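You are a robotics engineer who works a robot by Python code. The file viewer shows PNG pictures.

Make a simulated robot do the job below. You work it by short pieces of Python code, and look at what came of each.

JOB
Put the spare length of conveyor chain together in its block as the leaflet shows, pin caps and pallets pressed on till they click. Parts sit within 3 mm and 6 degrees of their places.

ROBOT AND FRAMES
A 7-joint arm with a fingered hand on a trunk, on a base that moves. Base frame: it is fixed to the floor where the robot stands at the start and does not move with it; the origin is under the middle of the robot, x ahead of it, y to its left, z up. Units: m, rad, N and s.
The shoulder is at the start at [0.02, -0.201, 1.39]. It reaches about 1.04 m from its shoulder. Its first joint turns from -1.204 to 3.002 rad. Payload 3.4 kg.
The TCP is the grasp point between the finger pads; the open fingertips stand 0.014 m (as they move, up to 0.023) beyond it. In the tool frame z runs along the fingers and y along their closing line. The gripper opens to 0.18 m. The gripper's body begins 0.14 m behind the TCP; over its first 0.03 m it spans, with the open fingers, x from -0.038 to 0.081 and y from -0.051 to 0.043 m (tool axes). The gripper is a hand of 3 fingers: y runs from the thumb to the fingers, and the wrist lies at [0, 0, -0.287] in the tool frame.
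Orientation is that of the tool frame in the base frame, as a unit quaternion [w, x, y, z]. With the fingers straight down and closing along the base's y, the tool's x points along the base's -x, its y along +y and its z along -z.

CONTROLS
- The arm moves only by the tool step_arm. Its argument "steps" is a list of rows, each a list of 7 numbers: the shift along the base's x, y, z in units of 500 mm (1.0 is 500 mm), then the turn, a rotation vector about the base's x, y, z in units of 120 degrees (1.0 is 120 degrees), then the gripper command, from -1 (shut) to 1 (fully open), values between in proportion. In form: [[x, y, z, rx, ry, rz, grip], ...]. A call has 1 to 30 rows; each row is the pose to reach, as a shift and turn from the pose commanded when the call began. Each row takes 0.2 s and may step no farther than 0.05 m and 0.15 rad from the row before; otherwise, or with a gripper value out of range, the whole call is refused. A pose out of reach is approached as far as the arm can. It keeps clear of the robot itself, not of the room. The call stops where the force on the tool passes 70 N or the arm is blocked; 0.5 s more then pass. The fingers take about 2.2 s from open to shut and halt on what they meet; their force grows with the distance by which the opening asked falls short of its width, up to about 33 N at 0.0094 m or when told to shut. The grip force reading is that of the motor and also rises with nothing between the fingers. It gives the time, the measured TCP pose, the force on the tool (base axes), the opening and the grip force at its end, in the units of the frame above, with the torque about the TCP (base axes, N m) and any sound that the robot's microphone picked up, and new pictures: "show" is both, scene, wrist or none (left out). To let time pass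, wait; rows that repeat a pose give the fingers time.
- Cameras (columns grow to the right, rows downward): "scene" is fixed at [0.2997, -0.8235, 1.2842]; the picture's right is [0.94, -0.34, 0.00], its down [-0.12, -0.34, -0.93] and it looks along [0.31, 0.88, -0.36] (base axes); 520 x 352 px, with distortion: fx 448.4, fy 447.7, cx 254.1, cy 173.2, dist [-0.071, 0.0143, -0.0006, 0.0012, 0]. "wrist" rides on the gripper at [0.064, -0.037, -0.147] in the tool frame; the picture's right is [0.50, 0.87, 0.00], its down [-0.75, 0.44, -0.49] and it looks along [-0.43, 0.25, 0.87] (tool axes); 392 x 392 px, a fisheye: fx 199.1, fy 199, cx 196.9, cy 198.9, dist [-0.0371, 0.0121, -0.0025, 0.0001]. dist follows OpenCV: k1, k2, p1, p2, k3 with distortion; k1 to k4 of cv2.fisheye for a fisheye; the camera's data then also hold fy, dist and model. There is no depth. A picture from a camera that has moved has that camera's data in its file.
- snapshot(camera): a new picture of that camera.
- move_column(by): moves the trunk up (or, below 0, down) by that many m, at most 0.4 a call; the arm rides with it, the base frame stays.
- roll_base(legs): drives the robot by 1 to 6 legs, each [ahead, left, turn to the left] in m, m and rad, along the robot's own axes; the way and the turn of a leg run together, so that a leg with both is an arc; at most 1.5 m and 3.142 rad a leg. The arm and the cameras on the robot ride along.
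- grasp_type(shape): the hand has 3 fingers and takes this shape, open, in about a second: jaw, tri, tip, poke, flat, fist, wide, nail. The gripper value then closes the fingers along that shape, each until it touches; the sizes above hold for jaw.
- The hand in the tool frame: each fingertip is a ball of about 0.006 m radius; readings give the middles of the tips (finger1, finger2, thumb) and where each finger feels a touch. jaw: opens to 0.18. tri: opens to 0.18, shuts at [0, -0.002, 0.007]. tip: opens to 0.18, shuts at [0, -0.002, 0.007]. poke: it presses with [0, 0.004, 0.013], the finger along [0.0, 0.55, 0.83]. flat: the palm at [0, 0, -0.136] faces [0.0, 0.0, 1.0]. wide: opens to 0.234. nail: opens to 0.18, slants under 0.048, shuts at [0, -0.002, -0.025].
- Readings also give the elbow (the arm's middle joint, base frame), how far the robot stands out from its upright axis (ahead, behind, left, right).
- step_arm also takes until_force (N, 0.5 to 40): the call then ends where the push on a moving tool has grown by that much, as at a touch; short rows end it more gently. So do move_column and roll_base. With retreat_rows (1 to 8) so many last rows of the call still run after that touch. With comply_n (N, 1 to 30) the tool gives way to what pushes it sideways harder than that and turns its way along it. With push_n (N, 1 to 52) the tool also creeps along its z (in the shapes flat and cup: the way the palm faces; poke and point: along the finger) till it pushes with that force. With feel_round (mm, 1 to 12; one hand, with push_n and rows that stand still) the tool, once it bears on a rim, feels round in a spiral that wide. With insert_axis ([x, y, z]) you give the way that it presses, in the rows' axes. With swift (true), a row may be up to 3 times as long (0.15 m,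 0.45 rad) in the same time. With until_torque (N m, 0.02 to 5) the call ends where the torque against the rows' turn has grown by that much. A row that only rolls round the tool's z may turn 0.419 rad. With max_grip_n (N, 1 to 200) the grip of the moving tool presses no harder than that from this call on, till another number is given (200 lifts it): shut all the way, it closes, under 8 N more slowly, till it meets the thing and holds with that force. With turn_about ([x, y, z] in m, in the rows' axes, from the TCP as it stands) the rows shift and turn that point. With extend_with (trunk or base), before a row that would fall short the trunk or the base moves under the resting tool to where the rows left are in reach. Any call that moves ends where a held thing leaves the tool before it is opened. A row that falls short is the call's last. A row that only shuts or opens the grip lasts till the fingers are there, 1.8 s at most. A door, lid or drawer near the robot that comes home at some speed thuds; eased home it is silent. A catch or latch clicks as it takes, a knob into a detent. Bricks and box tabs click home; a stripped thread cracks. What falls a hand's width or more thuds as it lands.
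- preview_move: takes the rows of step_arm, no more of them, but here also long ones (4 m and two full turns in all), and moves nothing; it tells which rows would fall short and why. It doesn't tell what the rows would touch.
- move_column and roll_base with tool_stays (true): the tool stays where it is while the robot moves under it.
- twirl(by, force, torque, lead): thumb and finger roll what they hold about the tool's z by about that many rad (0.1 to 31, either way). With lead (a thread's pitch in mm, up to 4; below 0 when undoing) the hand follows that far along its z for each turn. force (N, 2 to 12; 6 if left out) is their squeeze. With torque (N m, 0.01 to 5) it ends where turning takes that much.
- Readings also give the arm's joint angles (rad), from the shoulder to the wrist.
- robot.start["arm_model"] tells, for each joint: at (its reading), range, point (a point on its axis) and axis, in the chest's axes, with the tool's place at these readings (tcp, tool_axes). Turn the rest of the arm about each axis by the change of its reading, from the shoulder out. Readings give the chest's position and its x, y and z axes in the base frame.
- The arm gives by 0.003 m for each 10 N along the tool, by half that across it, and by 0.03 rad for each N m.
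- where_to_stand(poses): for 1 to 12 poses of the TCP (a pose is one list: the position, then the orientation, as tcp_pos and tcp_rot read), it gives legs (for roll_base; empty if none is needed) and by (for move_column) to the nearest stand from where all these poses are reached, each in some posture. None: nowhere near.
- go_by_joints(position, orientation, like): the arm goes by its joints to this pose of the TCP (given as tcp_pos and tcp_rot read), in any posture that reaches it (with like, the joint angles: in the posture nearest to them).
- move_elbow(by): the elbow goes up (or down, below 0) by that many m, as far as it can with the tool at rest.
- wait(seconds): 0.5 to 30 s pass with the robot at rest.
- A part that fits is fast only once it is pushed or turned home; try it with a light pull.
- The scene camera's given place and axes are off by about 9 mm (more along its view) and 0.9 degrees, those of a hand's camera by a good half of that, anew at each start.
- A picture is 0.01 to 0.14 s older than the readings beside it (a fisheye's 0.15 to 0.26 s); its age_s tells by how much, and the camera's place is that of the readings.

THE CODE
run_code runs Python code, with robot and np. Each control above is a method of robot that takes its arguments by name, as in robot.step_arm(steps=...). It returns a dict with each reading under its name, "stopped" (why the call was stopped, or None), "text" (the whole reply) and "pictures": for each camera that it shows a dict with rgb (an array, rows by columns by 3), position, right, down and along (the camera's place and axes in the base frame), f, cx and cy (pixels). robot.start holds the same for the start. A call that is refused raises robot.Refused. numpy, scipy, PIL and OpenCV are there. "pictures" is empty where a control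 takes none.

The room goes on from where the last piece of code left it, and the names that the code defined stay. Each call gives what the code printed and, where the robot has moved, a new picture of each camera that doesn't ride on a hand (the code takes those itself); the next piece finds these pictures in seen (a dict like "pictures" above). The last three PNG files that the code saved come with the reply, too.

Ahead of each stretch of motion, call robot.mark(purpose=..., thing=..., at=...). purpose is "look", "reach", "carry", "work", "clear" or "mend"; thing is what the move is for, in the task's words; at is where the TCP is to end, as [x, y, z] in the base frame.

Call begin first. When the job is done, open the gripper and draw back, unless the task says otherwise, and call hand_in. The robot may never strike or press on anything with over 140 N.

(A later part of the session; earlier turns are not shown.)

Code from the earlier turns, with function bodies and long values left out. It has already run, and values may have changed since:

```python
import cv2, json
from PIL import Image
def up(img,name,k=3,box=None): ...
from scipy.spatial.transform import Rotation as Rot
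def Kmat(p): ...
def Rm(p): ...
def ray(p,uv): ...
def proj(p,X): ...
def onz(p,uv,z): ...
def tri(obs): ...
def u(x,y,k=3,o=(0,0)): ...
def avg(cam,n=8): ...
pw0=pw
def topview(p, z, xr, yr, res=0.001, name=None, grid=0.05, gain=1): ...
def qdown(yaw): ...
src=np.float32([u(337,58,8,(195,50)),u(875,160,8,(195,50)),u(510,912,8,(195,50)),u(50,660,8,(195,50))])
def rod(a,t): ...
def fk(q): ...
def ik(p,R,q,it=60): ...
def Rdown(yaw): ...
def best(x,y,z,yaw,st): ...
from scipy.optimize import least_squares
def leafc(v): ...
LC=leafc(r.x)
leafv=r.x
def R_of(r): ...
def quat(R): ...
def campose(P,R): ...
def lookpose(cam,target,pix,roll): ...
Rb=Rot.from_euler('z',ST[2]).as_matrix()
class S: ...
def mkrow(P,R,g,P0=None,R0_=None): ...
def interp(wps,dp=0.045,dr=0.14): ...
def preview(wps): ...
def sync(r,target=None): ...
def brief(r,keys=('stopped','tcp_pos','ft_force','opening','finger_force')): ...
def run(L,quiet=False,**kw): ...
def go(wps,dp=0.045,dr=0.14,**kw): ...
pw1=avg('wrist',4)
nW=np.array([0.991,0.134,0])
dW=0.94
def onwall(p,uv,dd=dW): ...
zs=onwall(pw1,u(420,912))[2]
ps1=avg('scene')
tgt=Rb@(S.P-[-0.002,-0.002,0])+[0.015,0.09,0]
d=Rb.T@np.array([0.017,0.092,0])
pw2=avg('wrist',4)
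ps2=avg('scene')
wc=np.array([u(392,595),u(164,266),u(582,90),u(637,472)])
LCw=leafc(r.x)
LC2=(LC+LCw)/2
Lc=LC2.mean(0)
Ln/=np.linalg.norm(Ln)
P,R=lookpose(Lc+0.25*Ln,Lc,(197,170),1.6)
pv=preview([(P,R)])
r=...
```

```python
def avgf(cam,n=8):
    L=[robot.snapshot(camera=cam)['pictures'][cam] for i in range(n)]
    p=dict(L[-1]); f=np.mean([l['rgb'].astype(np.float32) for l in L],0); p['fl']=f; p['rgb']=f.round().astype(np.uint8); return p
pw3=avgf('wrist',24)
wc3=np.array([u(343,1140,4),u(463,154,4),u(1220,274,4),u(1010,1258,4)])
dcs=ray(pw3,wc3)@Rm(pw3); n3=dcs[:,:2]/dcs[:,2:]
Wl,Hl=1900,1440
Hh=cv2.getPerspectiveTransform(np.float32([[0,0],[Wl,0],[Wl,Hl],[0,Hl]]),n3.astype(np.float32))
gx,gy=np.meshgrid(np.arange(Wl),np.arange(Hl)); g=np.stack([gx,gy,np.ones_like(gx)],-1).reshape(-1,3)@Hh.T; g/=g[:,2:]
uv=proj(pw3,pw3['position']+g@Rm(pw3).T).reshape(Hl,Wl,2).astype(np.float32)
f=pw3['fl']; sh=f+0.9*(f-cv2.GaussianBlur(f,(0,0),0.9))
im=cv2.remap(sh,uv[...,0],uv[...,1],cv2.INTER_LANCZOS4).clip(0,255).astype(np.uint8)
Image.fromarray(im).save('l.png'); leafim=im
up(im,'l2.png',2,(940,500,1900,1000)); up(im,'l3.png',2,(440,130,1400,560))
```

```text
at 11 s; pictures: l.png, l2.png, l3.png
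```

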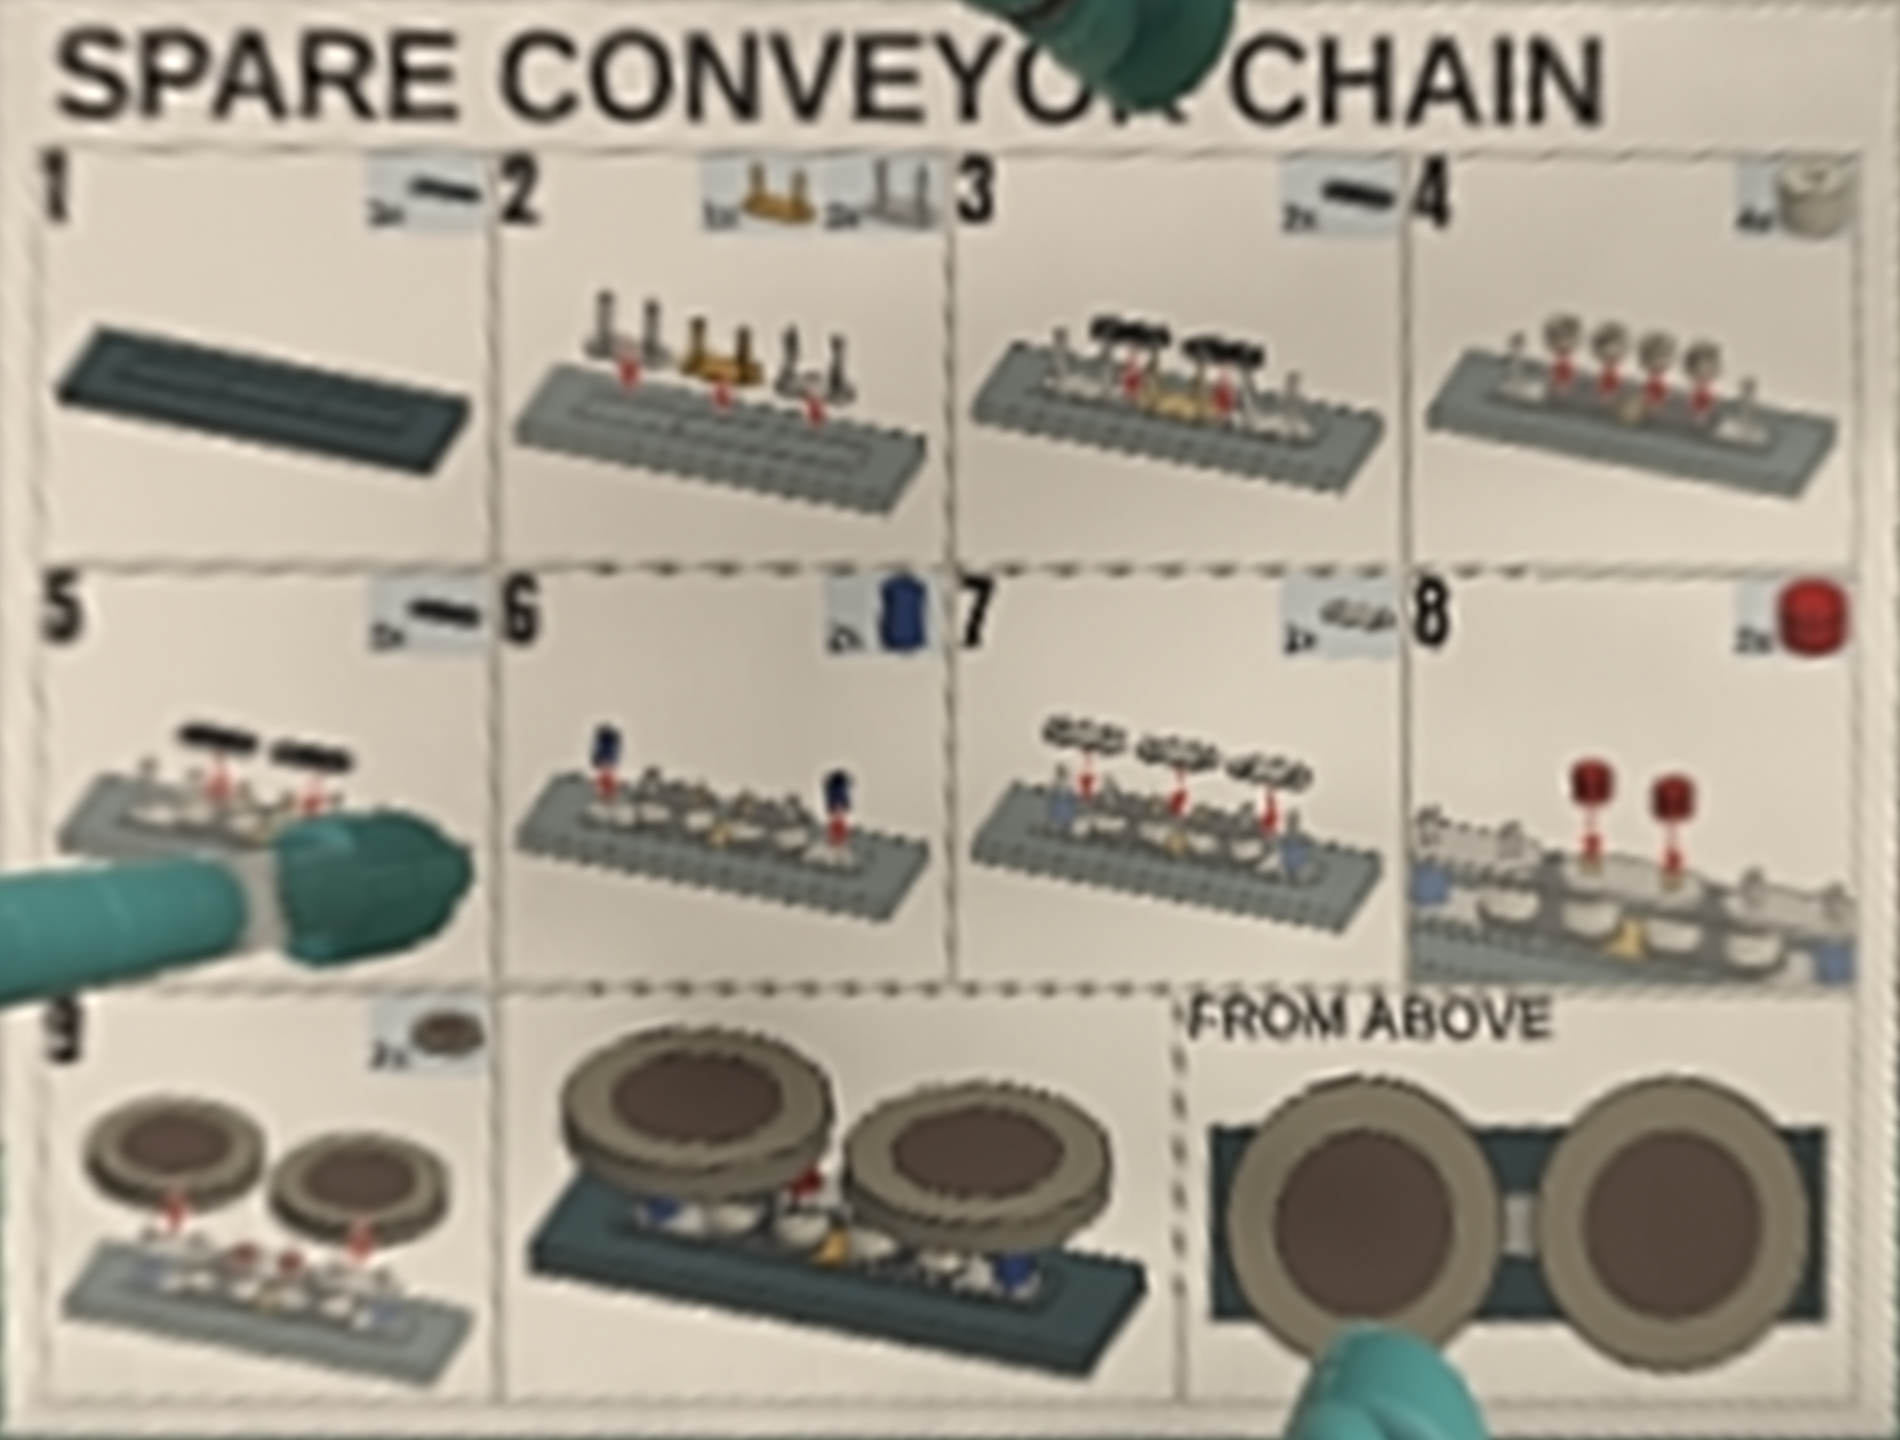

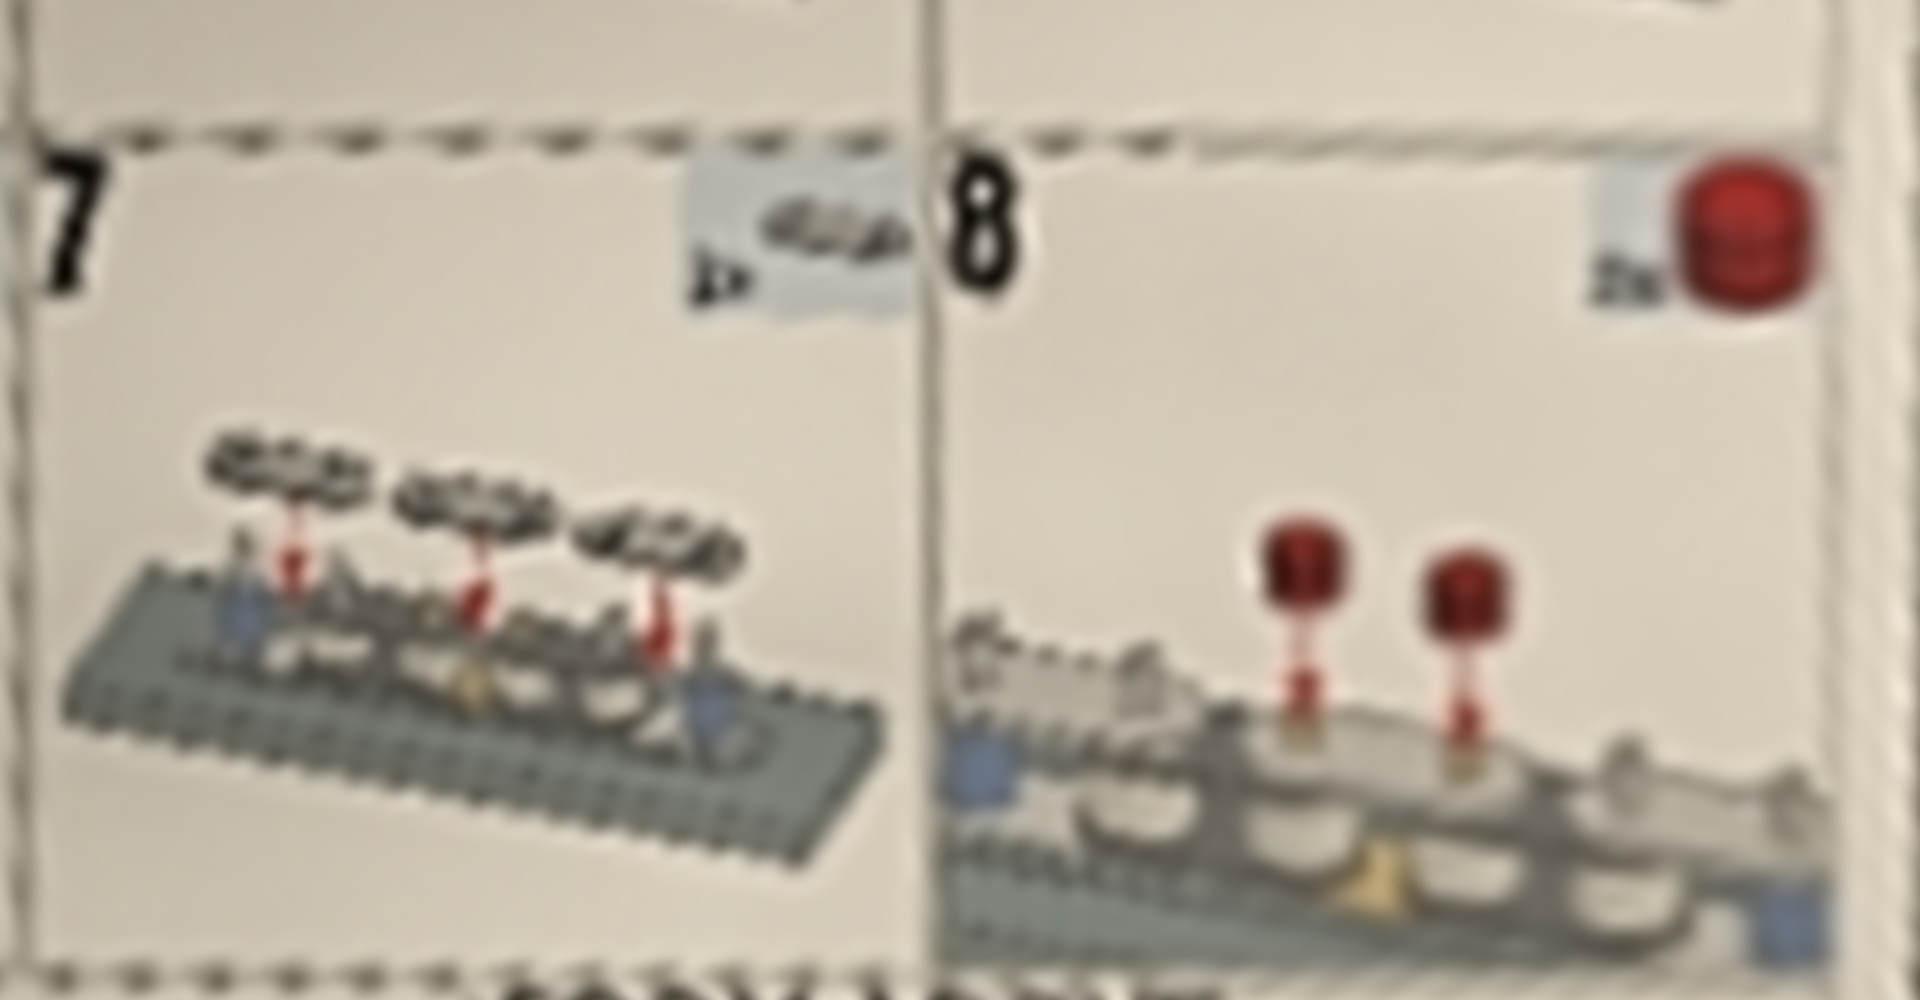

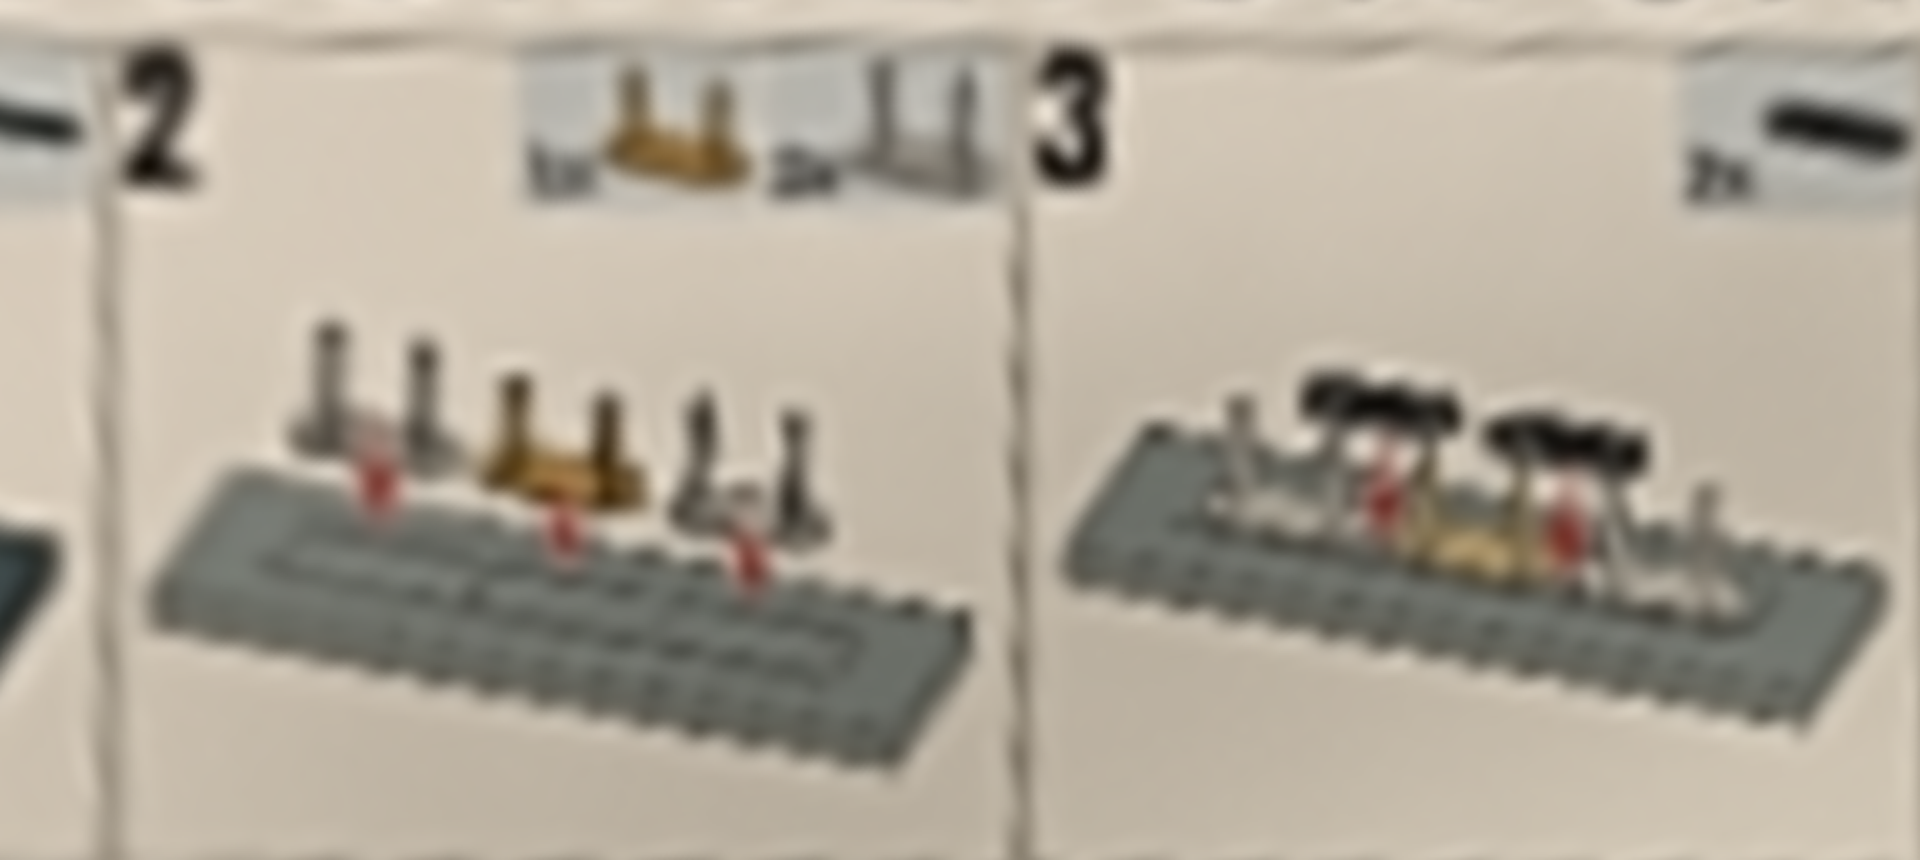

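```python
tp=[(pw0,[0.3223,-0.392,1.1078],[0.0,-0.001,1.0,0.001]),(pw1,[0.4353,-0.3657,1.1626],[0.375,-0.039,0.921,-0.098]),(pw2,[0.5319,0.3323,1.1624],[0.369,-0.528,0.756,0.118]),(pw3,[0.6827,0.5061,1.0222],[0.368,-0.47,0.704,-0.386])]
for p,P,q in tp:
    R=R_of({'tcp_rot':q}); print(R.T@(p['position']-P),(R.T@Rm(p)).ravel())
print(S.last['tcp_pos'],S.last['tcp_rot'])
for i in range(3):
    p=robot.snapshot(camera='wrist')['pictures']['wrist']; print(p['position'],p['along'])
topview(pw2,0.866,(0.3,0.75),(0.2,0.75),0.0005,'t.png',0.05)
topview(pw3,0.856,(0.5,0.72),(0.24,0.5),0.00025,'t2.png',0.02)
up(pw3['rgb'],'w.png',12,(215,0,335,60))
```

```text
[ 0.0641 -0.0379 -0.1487] [ 0.4984 -0.7544 -0.4273  0.8669  0.4346  0.2439  0.0016 -0.492   0.8706]
[ 0.0641 -0.0368 -0.1489] [ 0.5002 -0.7541 -0.4255  0.8658  0.4351  0.2469 -0.001  -0.4918  0.8707]
[ 0.0625 -0.0393 -0.1472] [ 0.5015 -0.7532 -0.4259  0.8652  0.4347  0.2501 -0.0033 -0.4939  0.8696]
[ 0.0649 -0.0389 -0.1479] [ 0.5011 -0.7533 -0.4261  0.8654  0.4361  0.2468 -0.0001 -0.4923  0.8704]
[0.6827, 0.5061, 1.0222] [0.368, -0.47, 0.704, -0.386]
[0.5485 0.4638 1.1105] [ 0.7957  0.2952 -0.5289]
[0.5485 0.4638 1.1105] [ 0.7957  0.2952 -0.5289]
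[0.5485 0.4638 1.1105] [ 0.7957  0.2952 -0.5289]
at 11 s; pictures: t.png, t2.png, w.png
```

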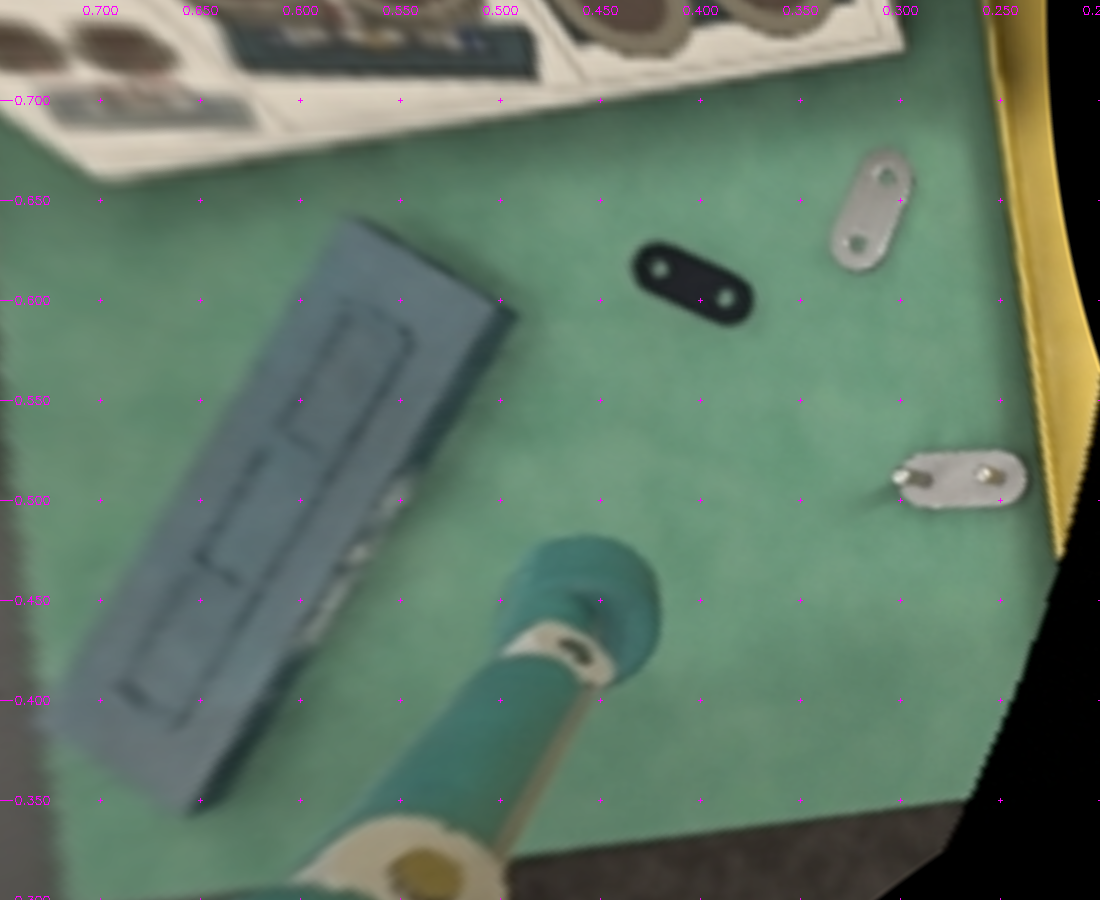

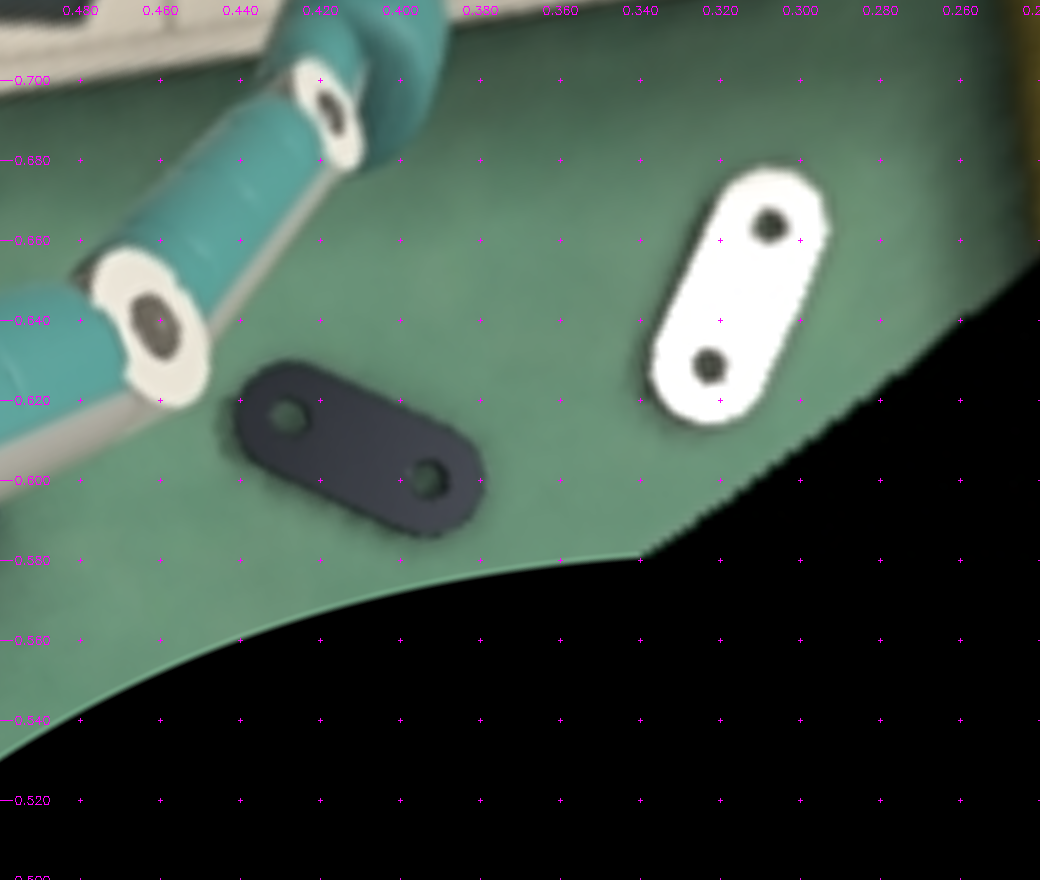

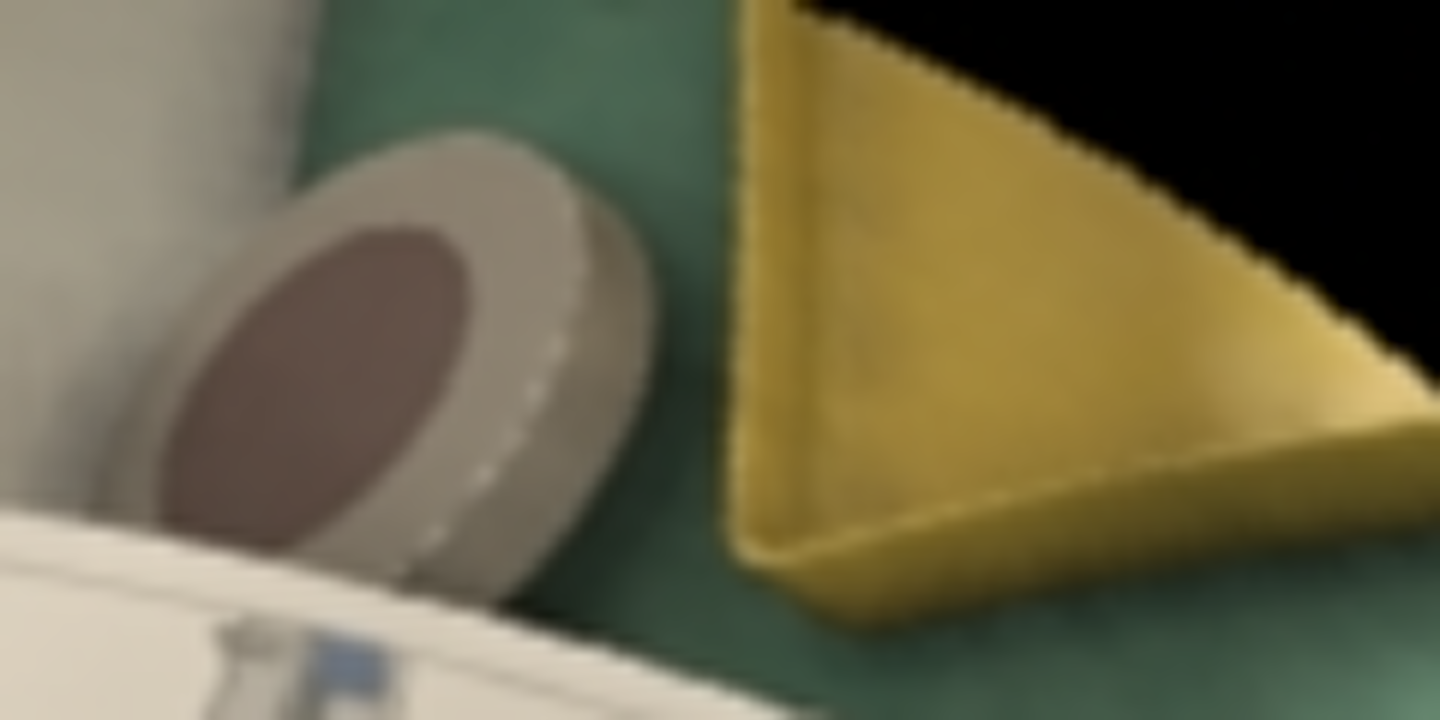

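```python
CAMt=np.array([0.064,-0.037,-0.147]); CAMR=Rot.from_matrix(np.mean([R_of({'tcp_rot':q}).T@Rm(p) for p,P,q in tp],0)).as_matrix(); print(CAMR)
def toolpose(p):
    R=Rot.from_matrix(Rm(p)).as_matrix()@CAMR.T; return p['position']-R@CAMt,R
print(toolpose(pw3)[0],S.P,Rot.from_matrix(toolpose(pw3)[1]@S.R.T).as_rotvec(),Rot.from_matrix(R_of(S.last)@S.R.T).as_rotvec())
def clear_leaf(L):
    m=1
    for P,R,g in L:
        for t in list(S.last['fingertips'])+[[0.09,-0.05,-0.15],[0,0,-0.29]]:
            X=P+R@np.array(t); m=min(m,(X-Lc)@Ln)
    return m
wp=[([0.505,0.595,0.965],Rdown(np.radians(149)))]
print(clear_leaf(interp(wp)), min((P+R@np.array(t))[2] for P,R,g in interp(wp) for t in S.last['fingertips']))
pv=preview(wp); print(pv['text'])
if 'every row is in reach' in pv['text'] and clear_leaf(interp(wp))>0.035:
    robot.mark(purpose='look',thing='chain block',at=wp[0][0])
    r=go(wp); print(r['text'])
    pw4=avgf('wrist',12); up(pw4['rgb'],'w.png',4); print(toolpose(pw4)[0],Rot.from_matrix(toolpose(pw4)[1]@S.R.T).as_rotvec())
    topview(pw4,0.866,(0.3,0.7),(0.45,0.78),0.0003,'t.png',0.05)
```

```text
[[ 0.5003 -0.7537 -0.4262]
 [ 0.8659  0.4351  0.2469]
 [-0.0007 -0.4925  0.8703]]
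[0.6824 0.5049 1.0241] [0.683  0.5073 1.0209] [ 0.0027  0.0009 -0.0028] [ 0.0037  0.0013 -0.0032]
0.05992199520954113 0.9494690205065431
every row is in reach
fingertips at the last pose, as now bent (base frame): [[0.55, 0.511, 0.96], [0.408, 0.597, 0.961], [0.554, 0.677, 0.96]]
{'stopped': None, 'tcp_pos': [0.505, 0.595, 0.9666], 'ft_force': [0.6, 0.6, 0.0], 'opening': 0.1796, 'finger_force': 0.0}
   joints allow a turn about the tool's z of : [2.443, -3.491]
time: 14.6
tcp_pos: [0.505, 0.595, 0.9666]
tcp_rot: [-0.001, 0.964, -0.267, -0.001]
ft_force: [0.6, 0.6, 0.0]
ft_torque: [0.02, 0.0, -0.01]
opening: 0.1796
finger_force: 0.0
shape: jaw
fingertips: [[0.0828, 0.048, 0.007], [-0.0827, 0.0481, 0.0064], [0.0, -0.0957, 0.0076]]
joint angles: [1.504, 0.632, -1.614, 1.054, -1.581, 1.463, 0.531]
elbow: [0.5271, 0.2431, 1.2954]
joints allow a turn about the tool's z of: [2.443, -3.491]
trunk travel left (down, up): [-0.426, 0.117]
robot x, y, heading: [0.0201, 0.089, 1.131]
stands out: [0.766, 0.277, 0.26, 0.477]
chest position: [0.0272, 0.0956, 1.322]
chest axes: [[0.4206, 0.9072, -0.0116], [-0.9072, 0.4206, 0.0043], [0.0087, 0.0087, 0.9999]]
[0.5048 0.5954 0.9674] [ 0.      0.0022 -0.0002]
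at 15 s; pictures: scene, w.png, t.png
```

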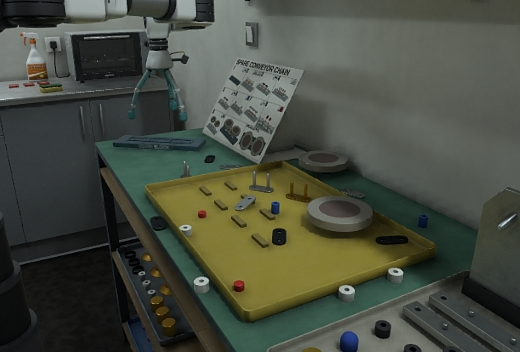

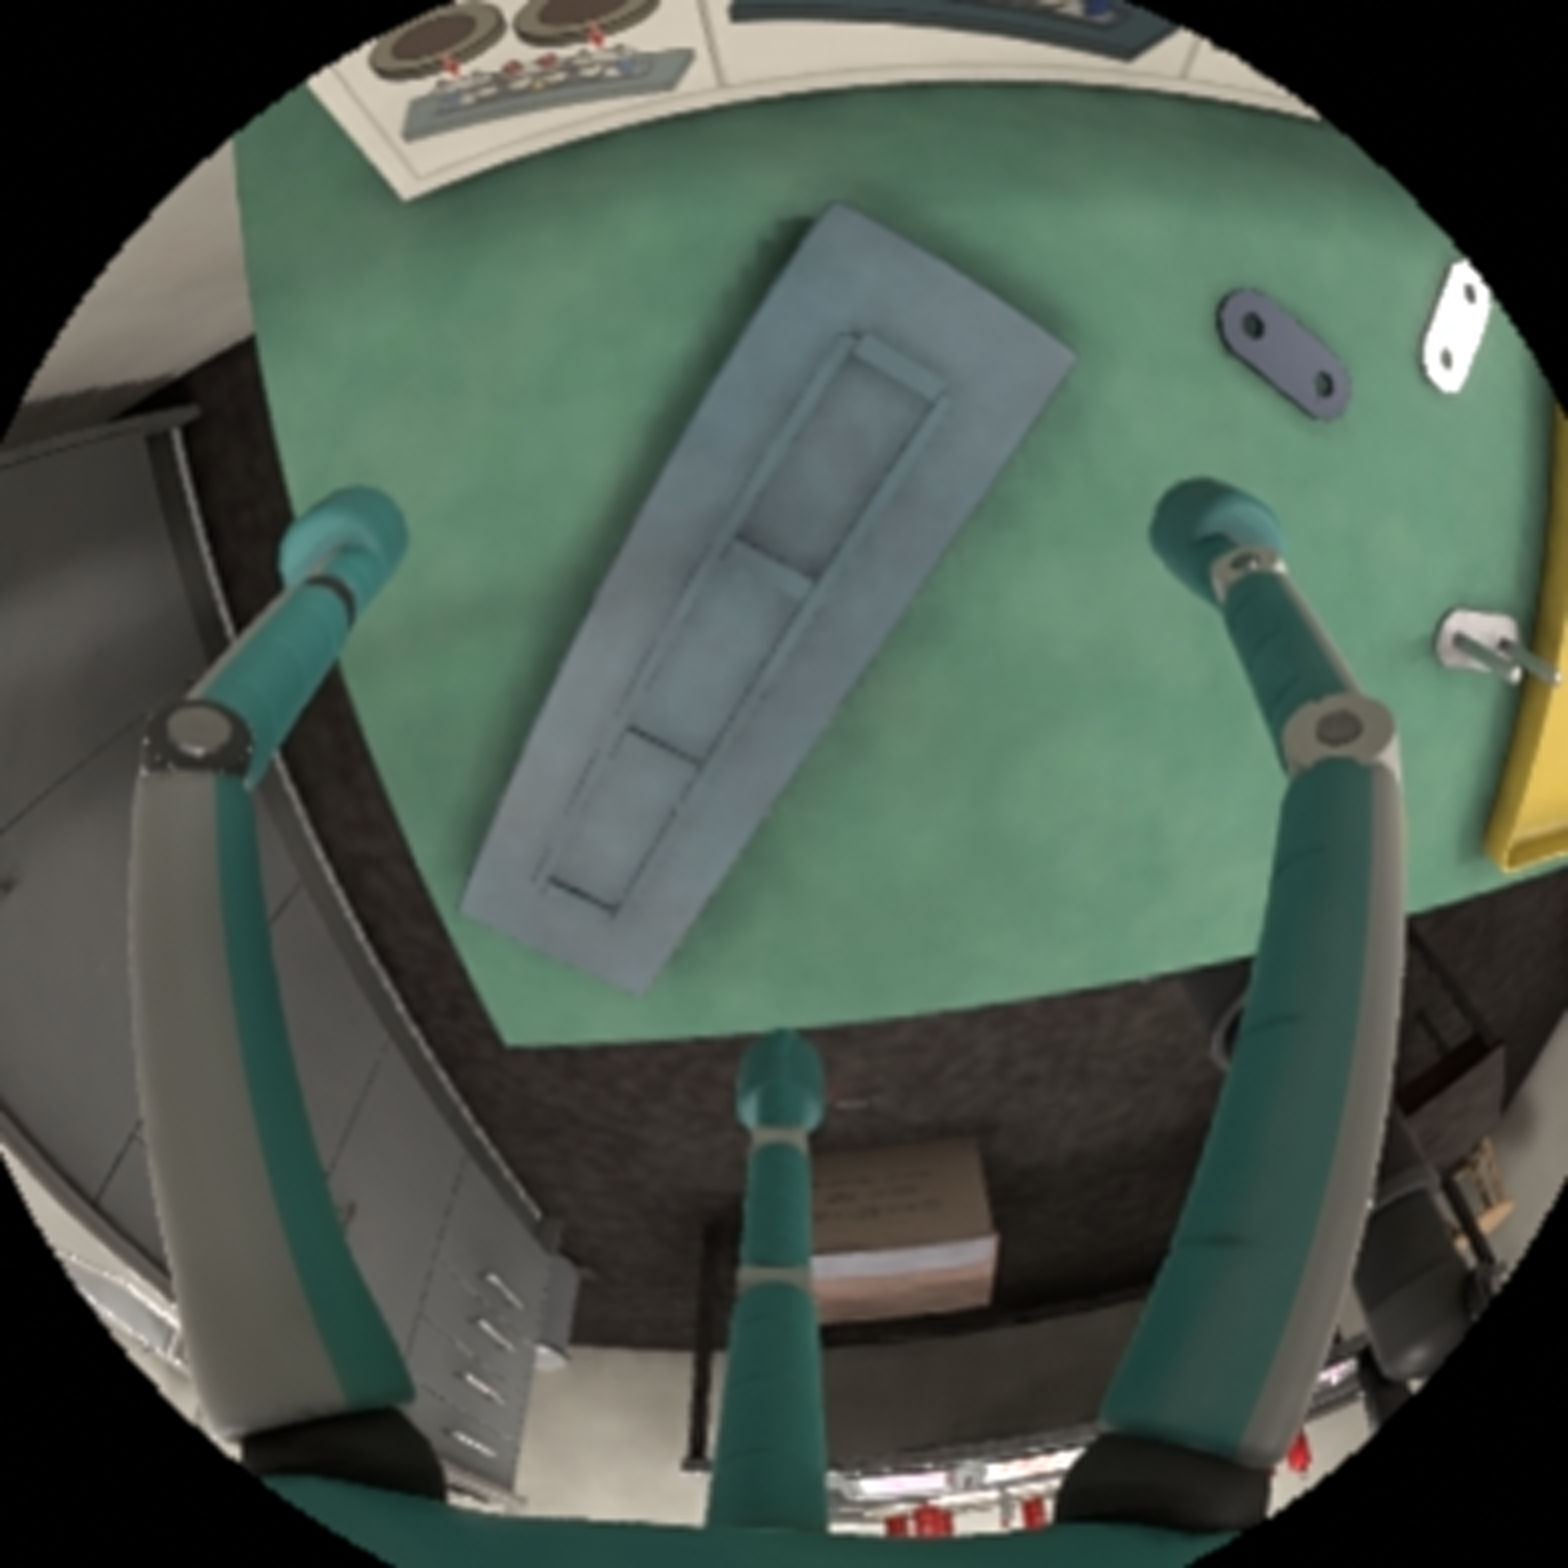

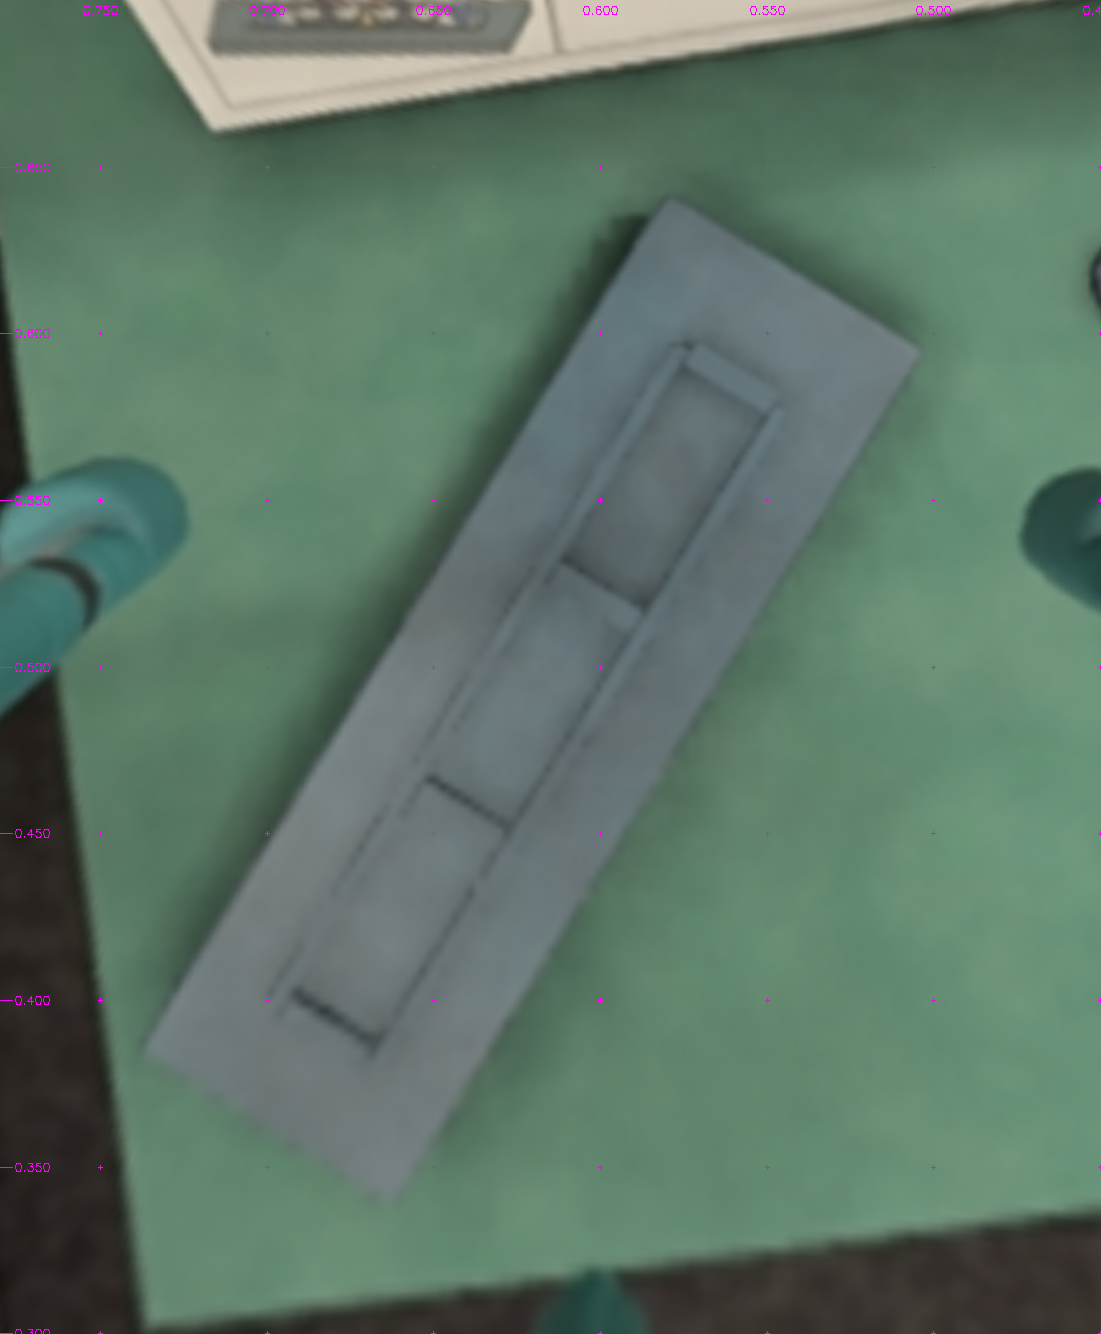

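```python
def rect(p,c,az,z,L,W,res=0.0002,grid=0.01,stretch=True,sharp=0.6):
    # right = along az, up = az+90deg
    e=np.array([np.cos(az),np.sin(az)]); n=np.array([-e[1],e[0]])
    a=np.arange(-L/2,L/2+1e-9,res); b=np.arange(W/2,-W/2-1e-9,-res); A,B=np.meshgrid(a,b)
    XY=np.array(c[:2])+A[...,None]*e+B[...,None]*n
    uv=proj(p,np.c_[XY.reshape(-1,2),np.full(A.size,z)]).reshape(A.shape+(2,)).astype(np.float32)
    f=p['fl'] if 'fl' in p else p['rgb'].astype(np.float32)
    if sharp: f=f+sharp*(f-cv2.GaussianBlur(f,(0,0),0.9))
    im=cv2.remap(f,uv[...,0],uv[...,1],cv2.INTER_CUBIC)
    if stretch: lo,hi=np.percentile(im,[0.3,99.7]); im=(im-lo)/(hi-lo+1e-6)*255
    im=np.ascontiguousarray(im.clip(0,255).astype(np.uint8))
    if grid:
        for x in np.arange(-np.floor(L/2/grid),np.floor(L/2/grid)+1)*grid:
            for y in np.arange(-np.floor(W/2/grid),np.floor(W/2/grid)+1)*grid:
                cv2.drawMarker(im,(int(round((x+L/2)/res)),int(round((W/2-y)/res))),(255,0,255),cv2.MARKER_CROSS,11 if abs(x)+abs(y)<1e-9 else 3,1)
    return im
def save(ims,name,ax=0):
    if not isinstance(ims,list): ims=[ims]
    m=max(i.shape[1-ax] for i in ims)
    ims=[np.pad(i,((0,0),(0,m-i.shape[1]),(0,0)) if ax==0 else ((0,m-i.shape[0]),(0,0),(0,0))) for i in ims]
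    Image.fromarray(np.concatenate(ims,ax)).save(name)
pw4=avgf('wrist',40)
save([rect(p,(0.49,0.621),np.radians(-32),0.866,0.33,0.11,0.0002) for p in (pw4,pw2,ps2)],'t.png')
up(ps2['rgb'],'l.png',14,(105,128,215,172))
```

```text
at 15 s; pictures: t.png, l.png
```

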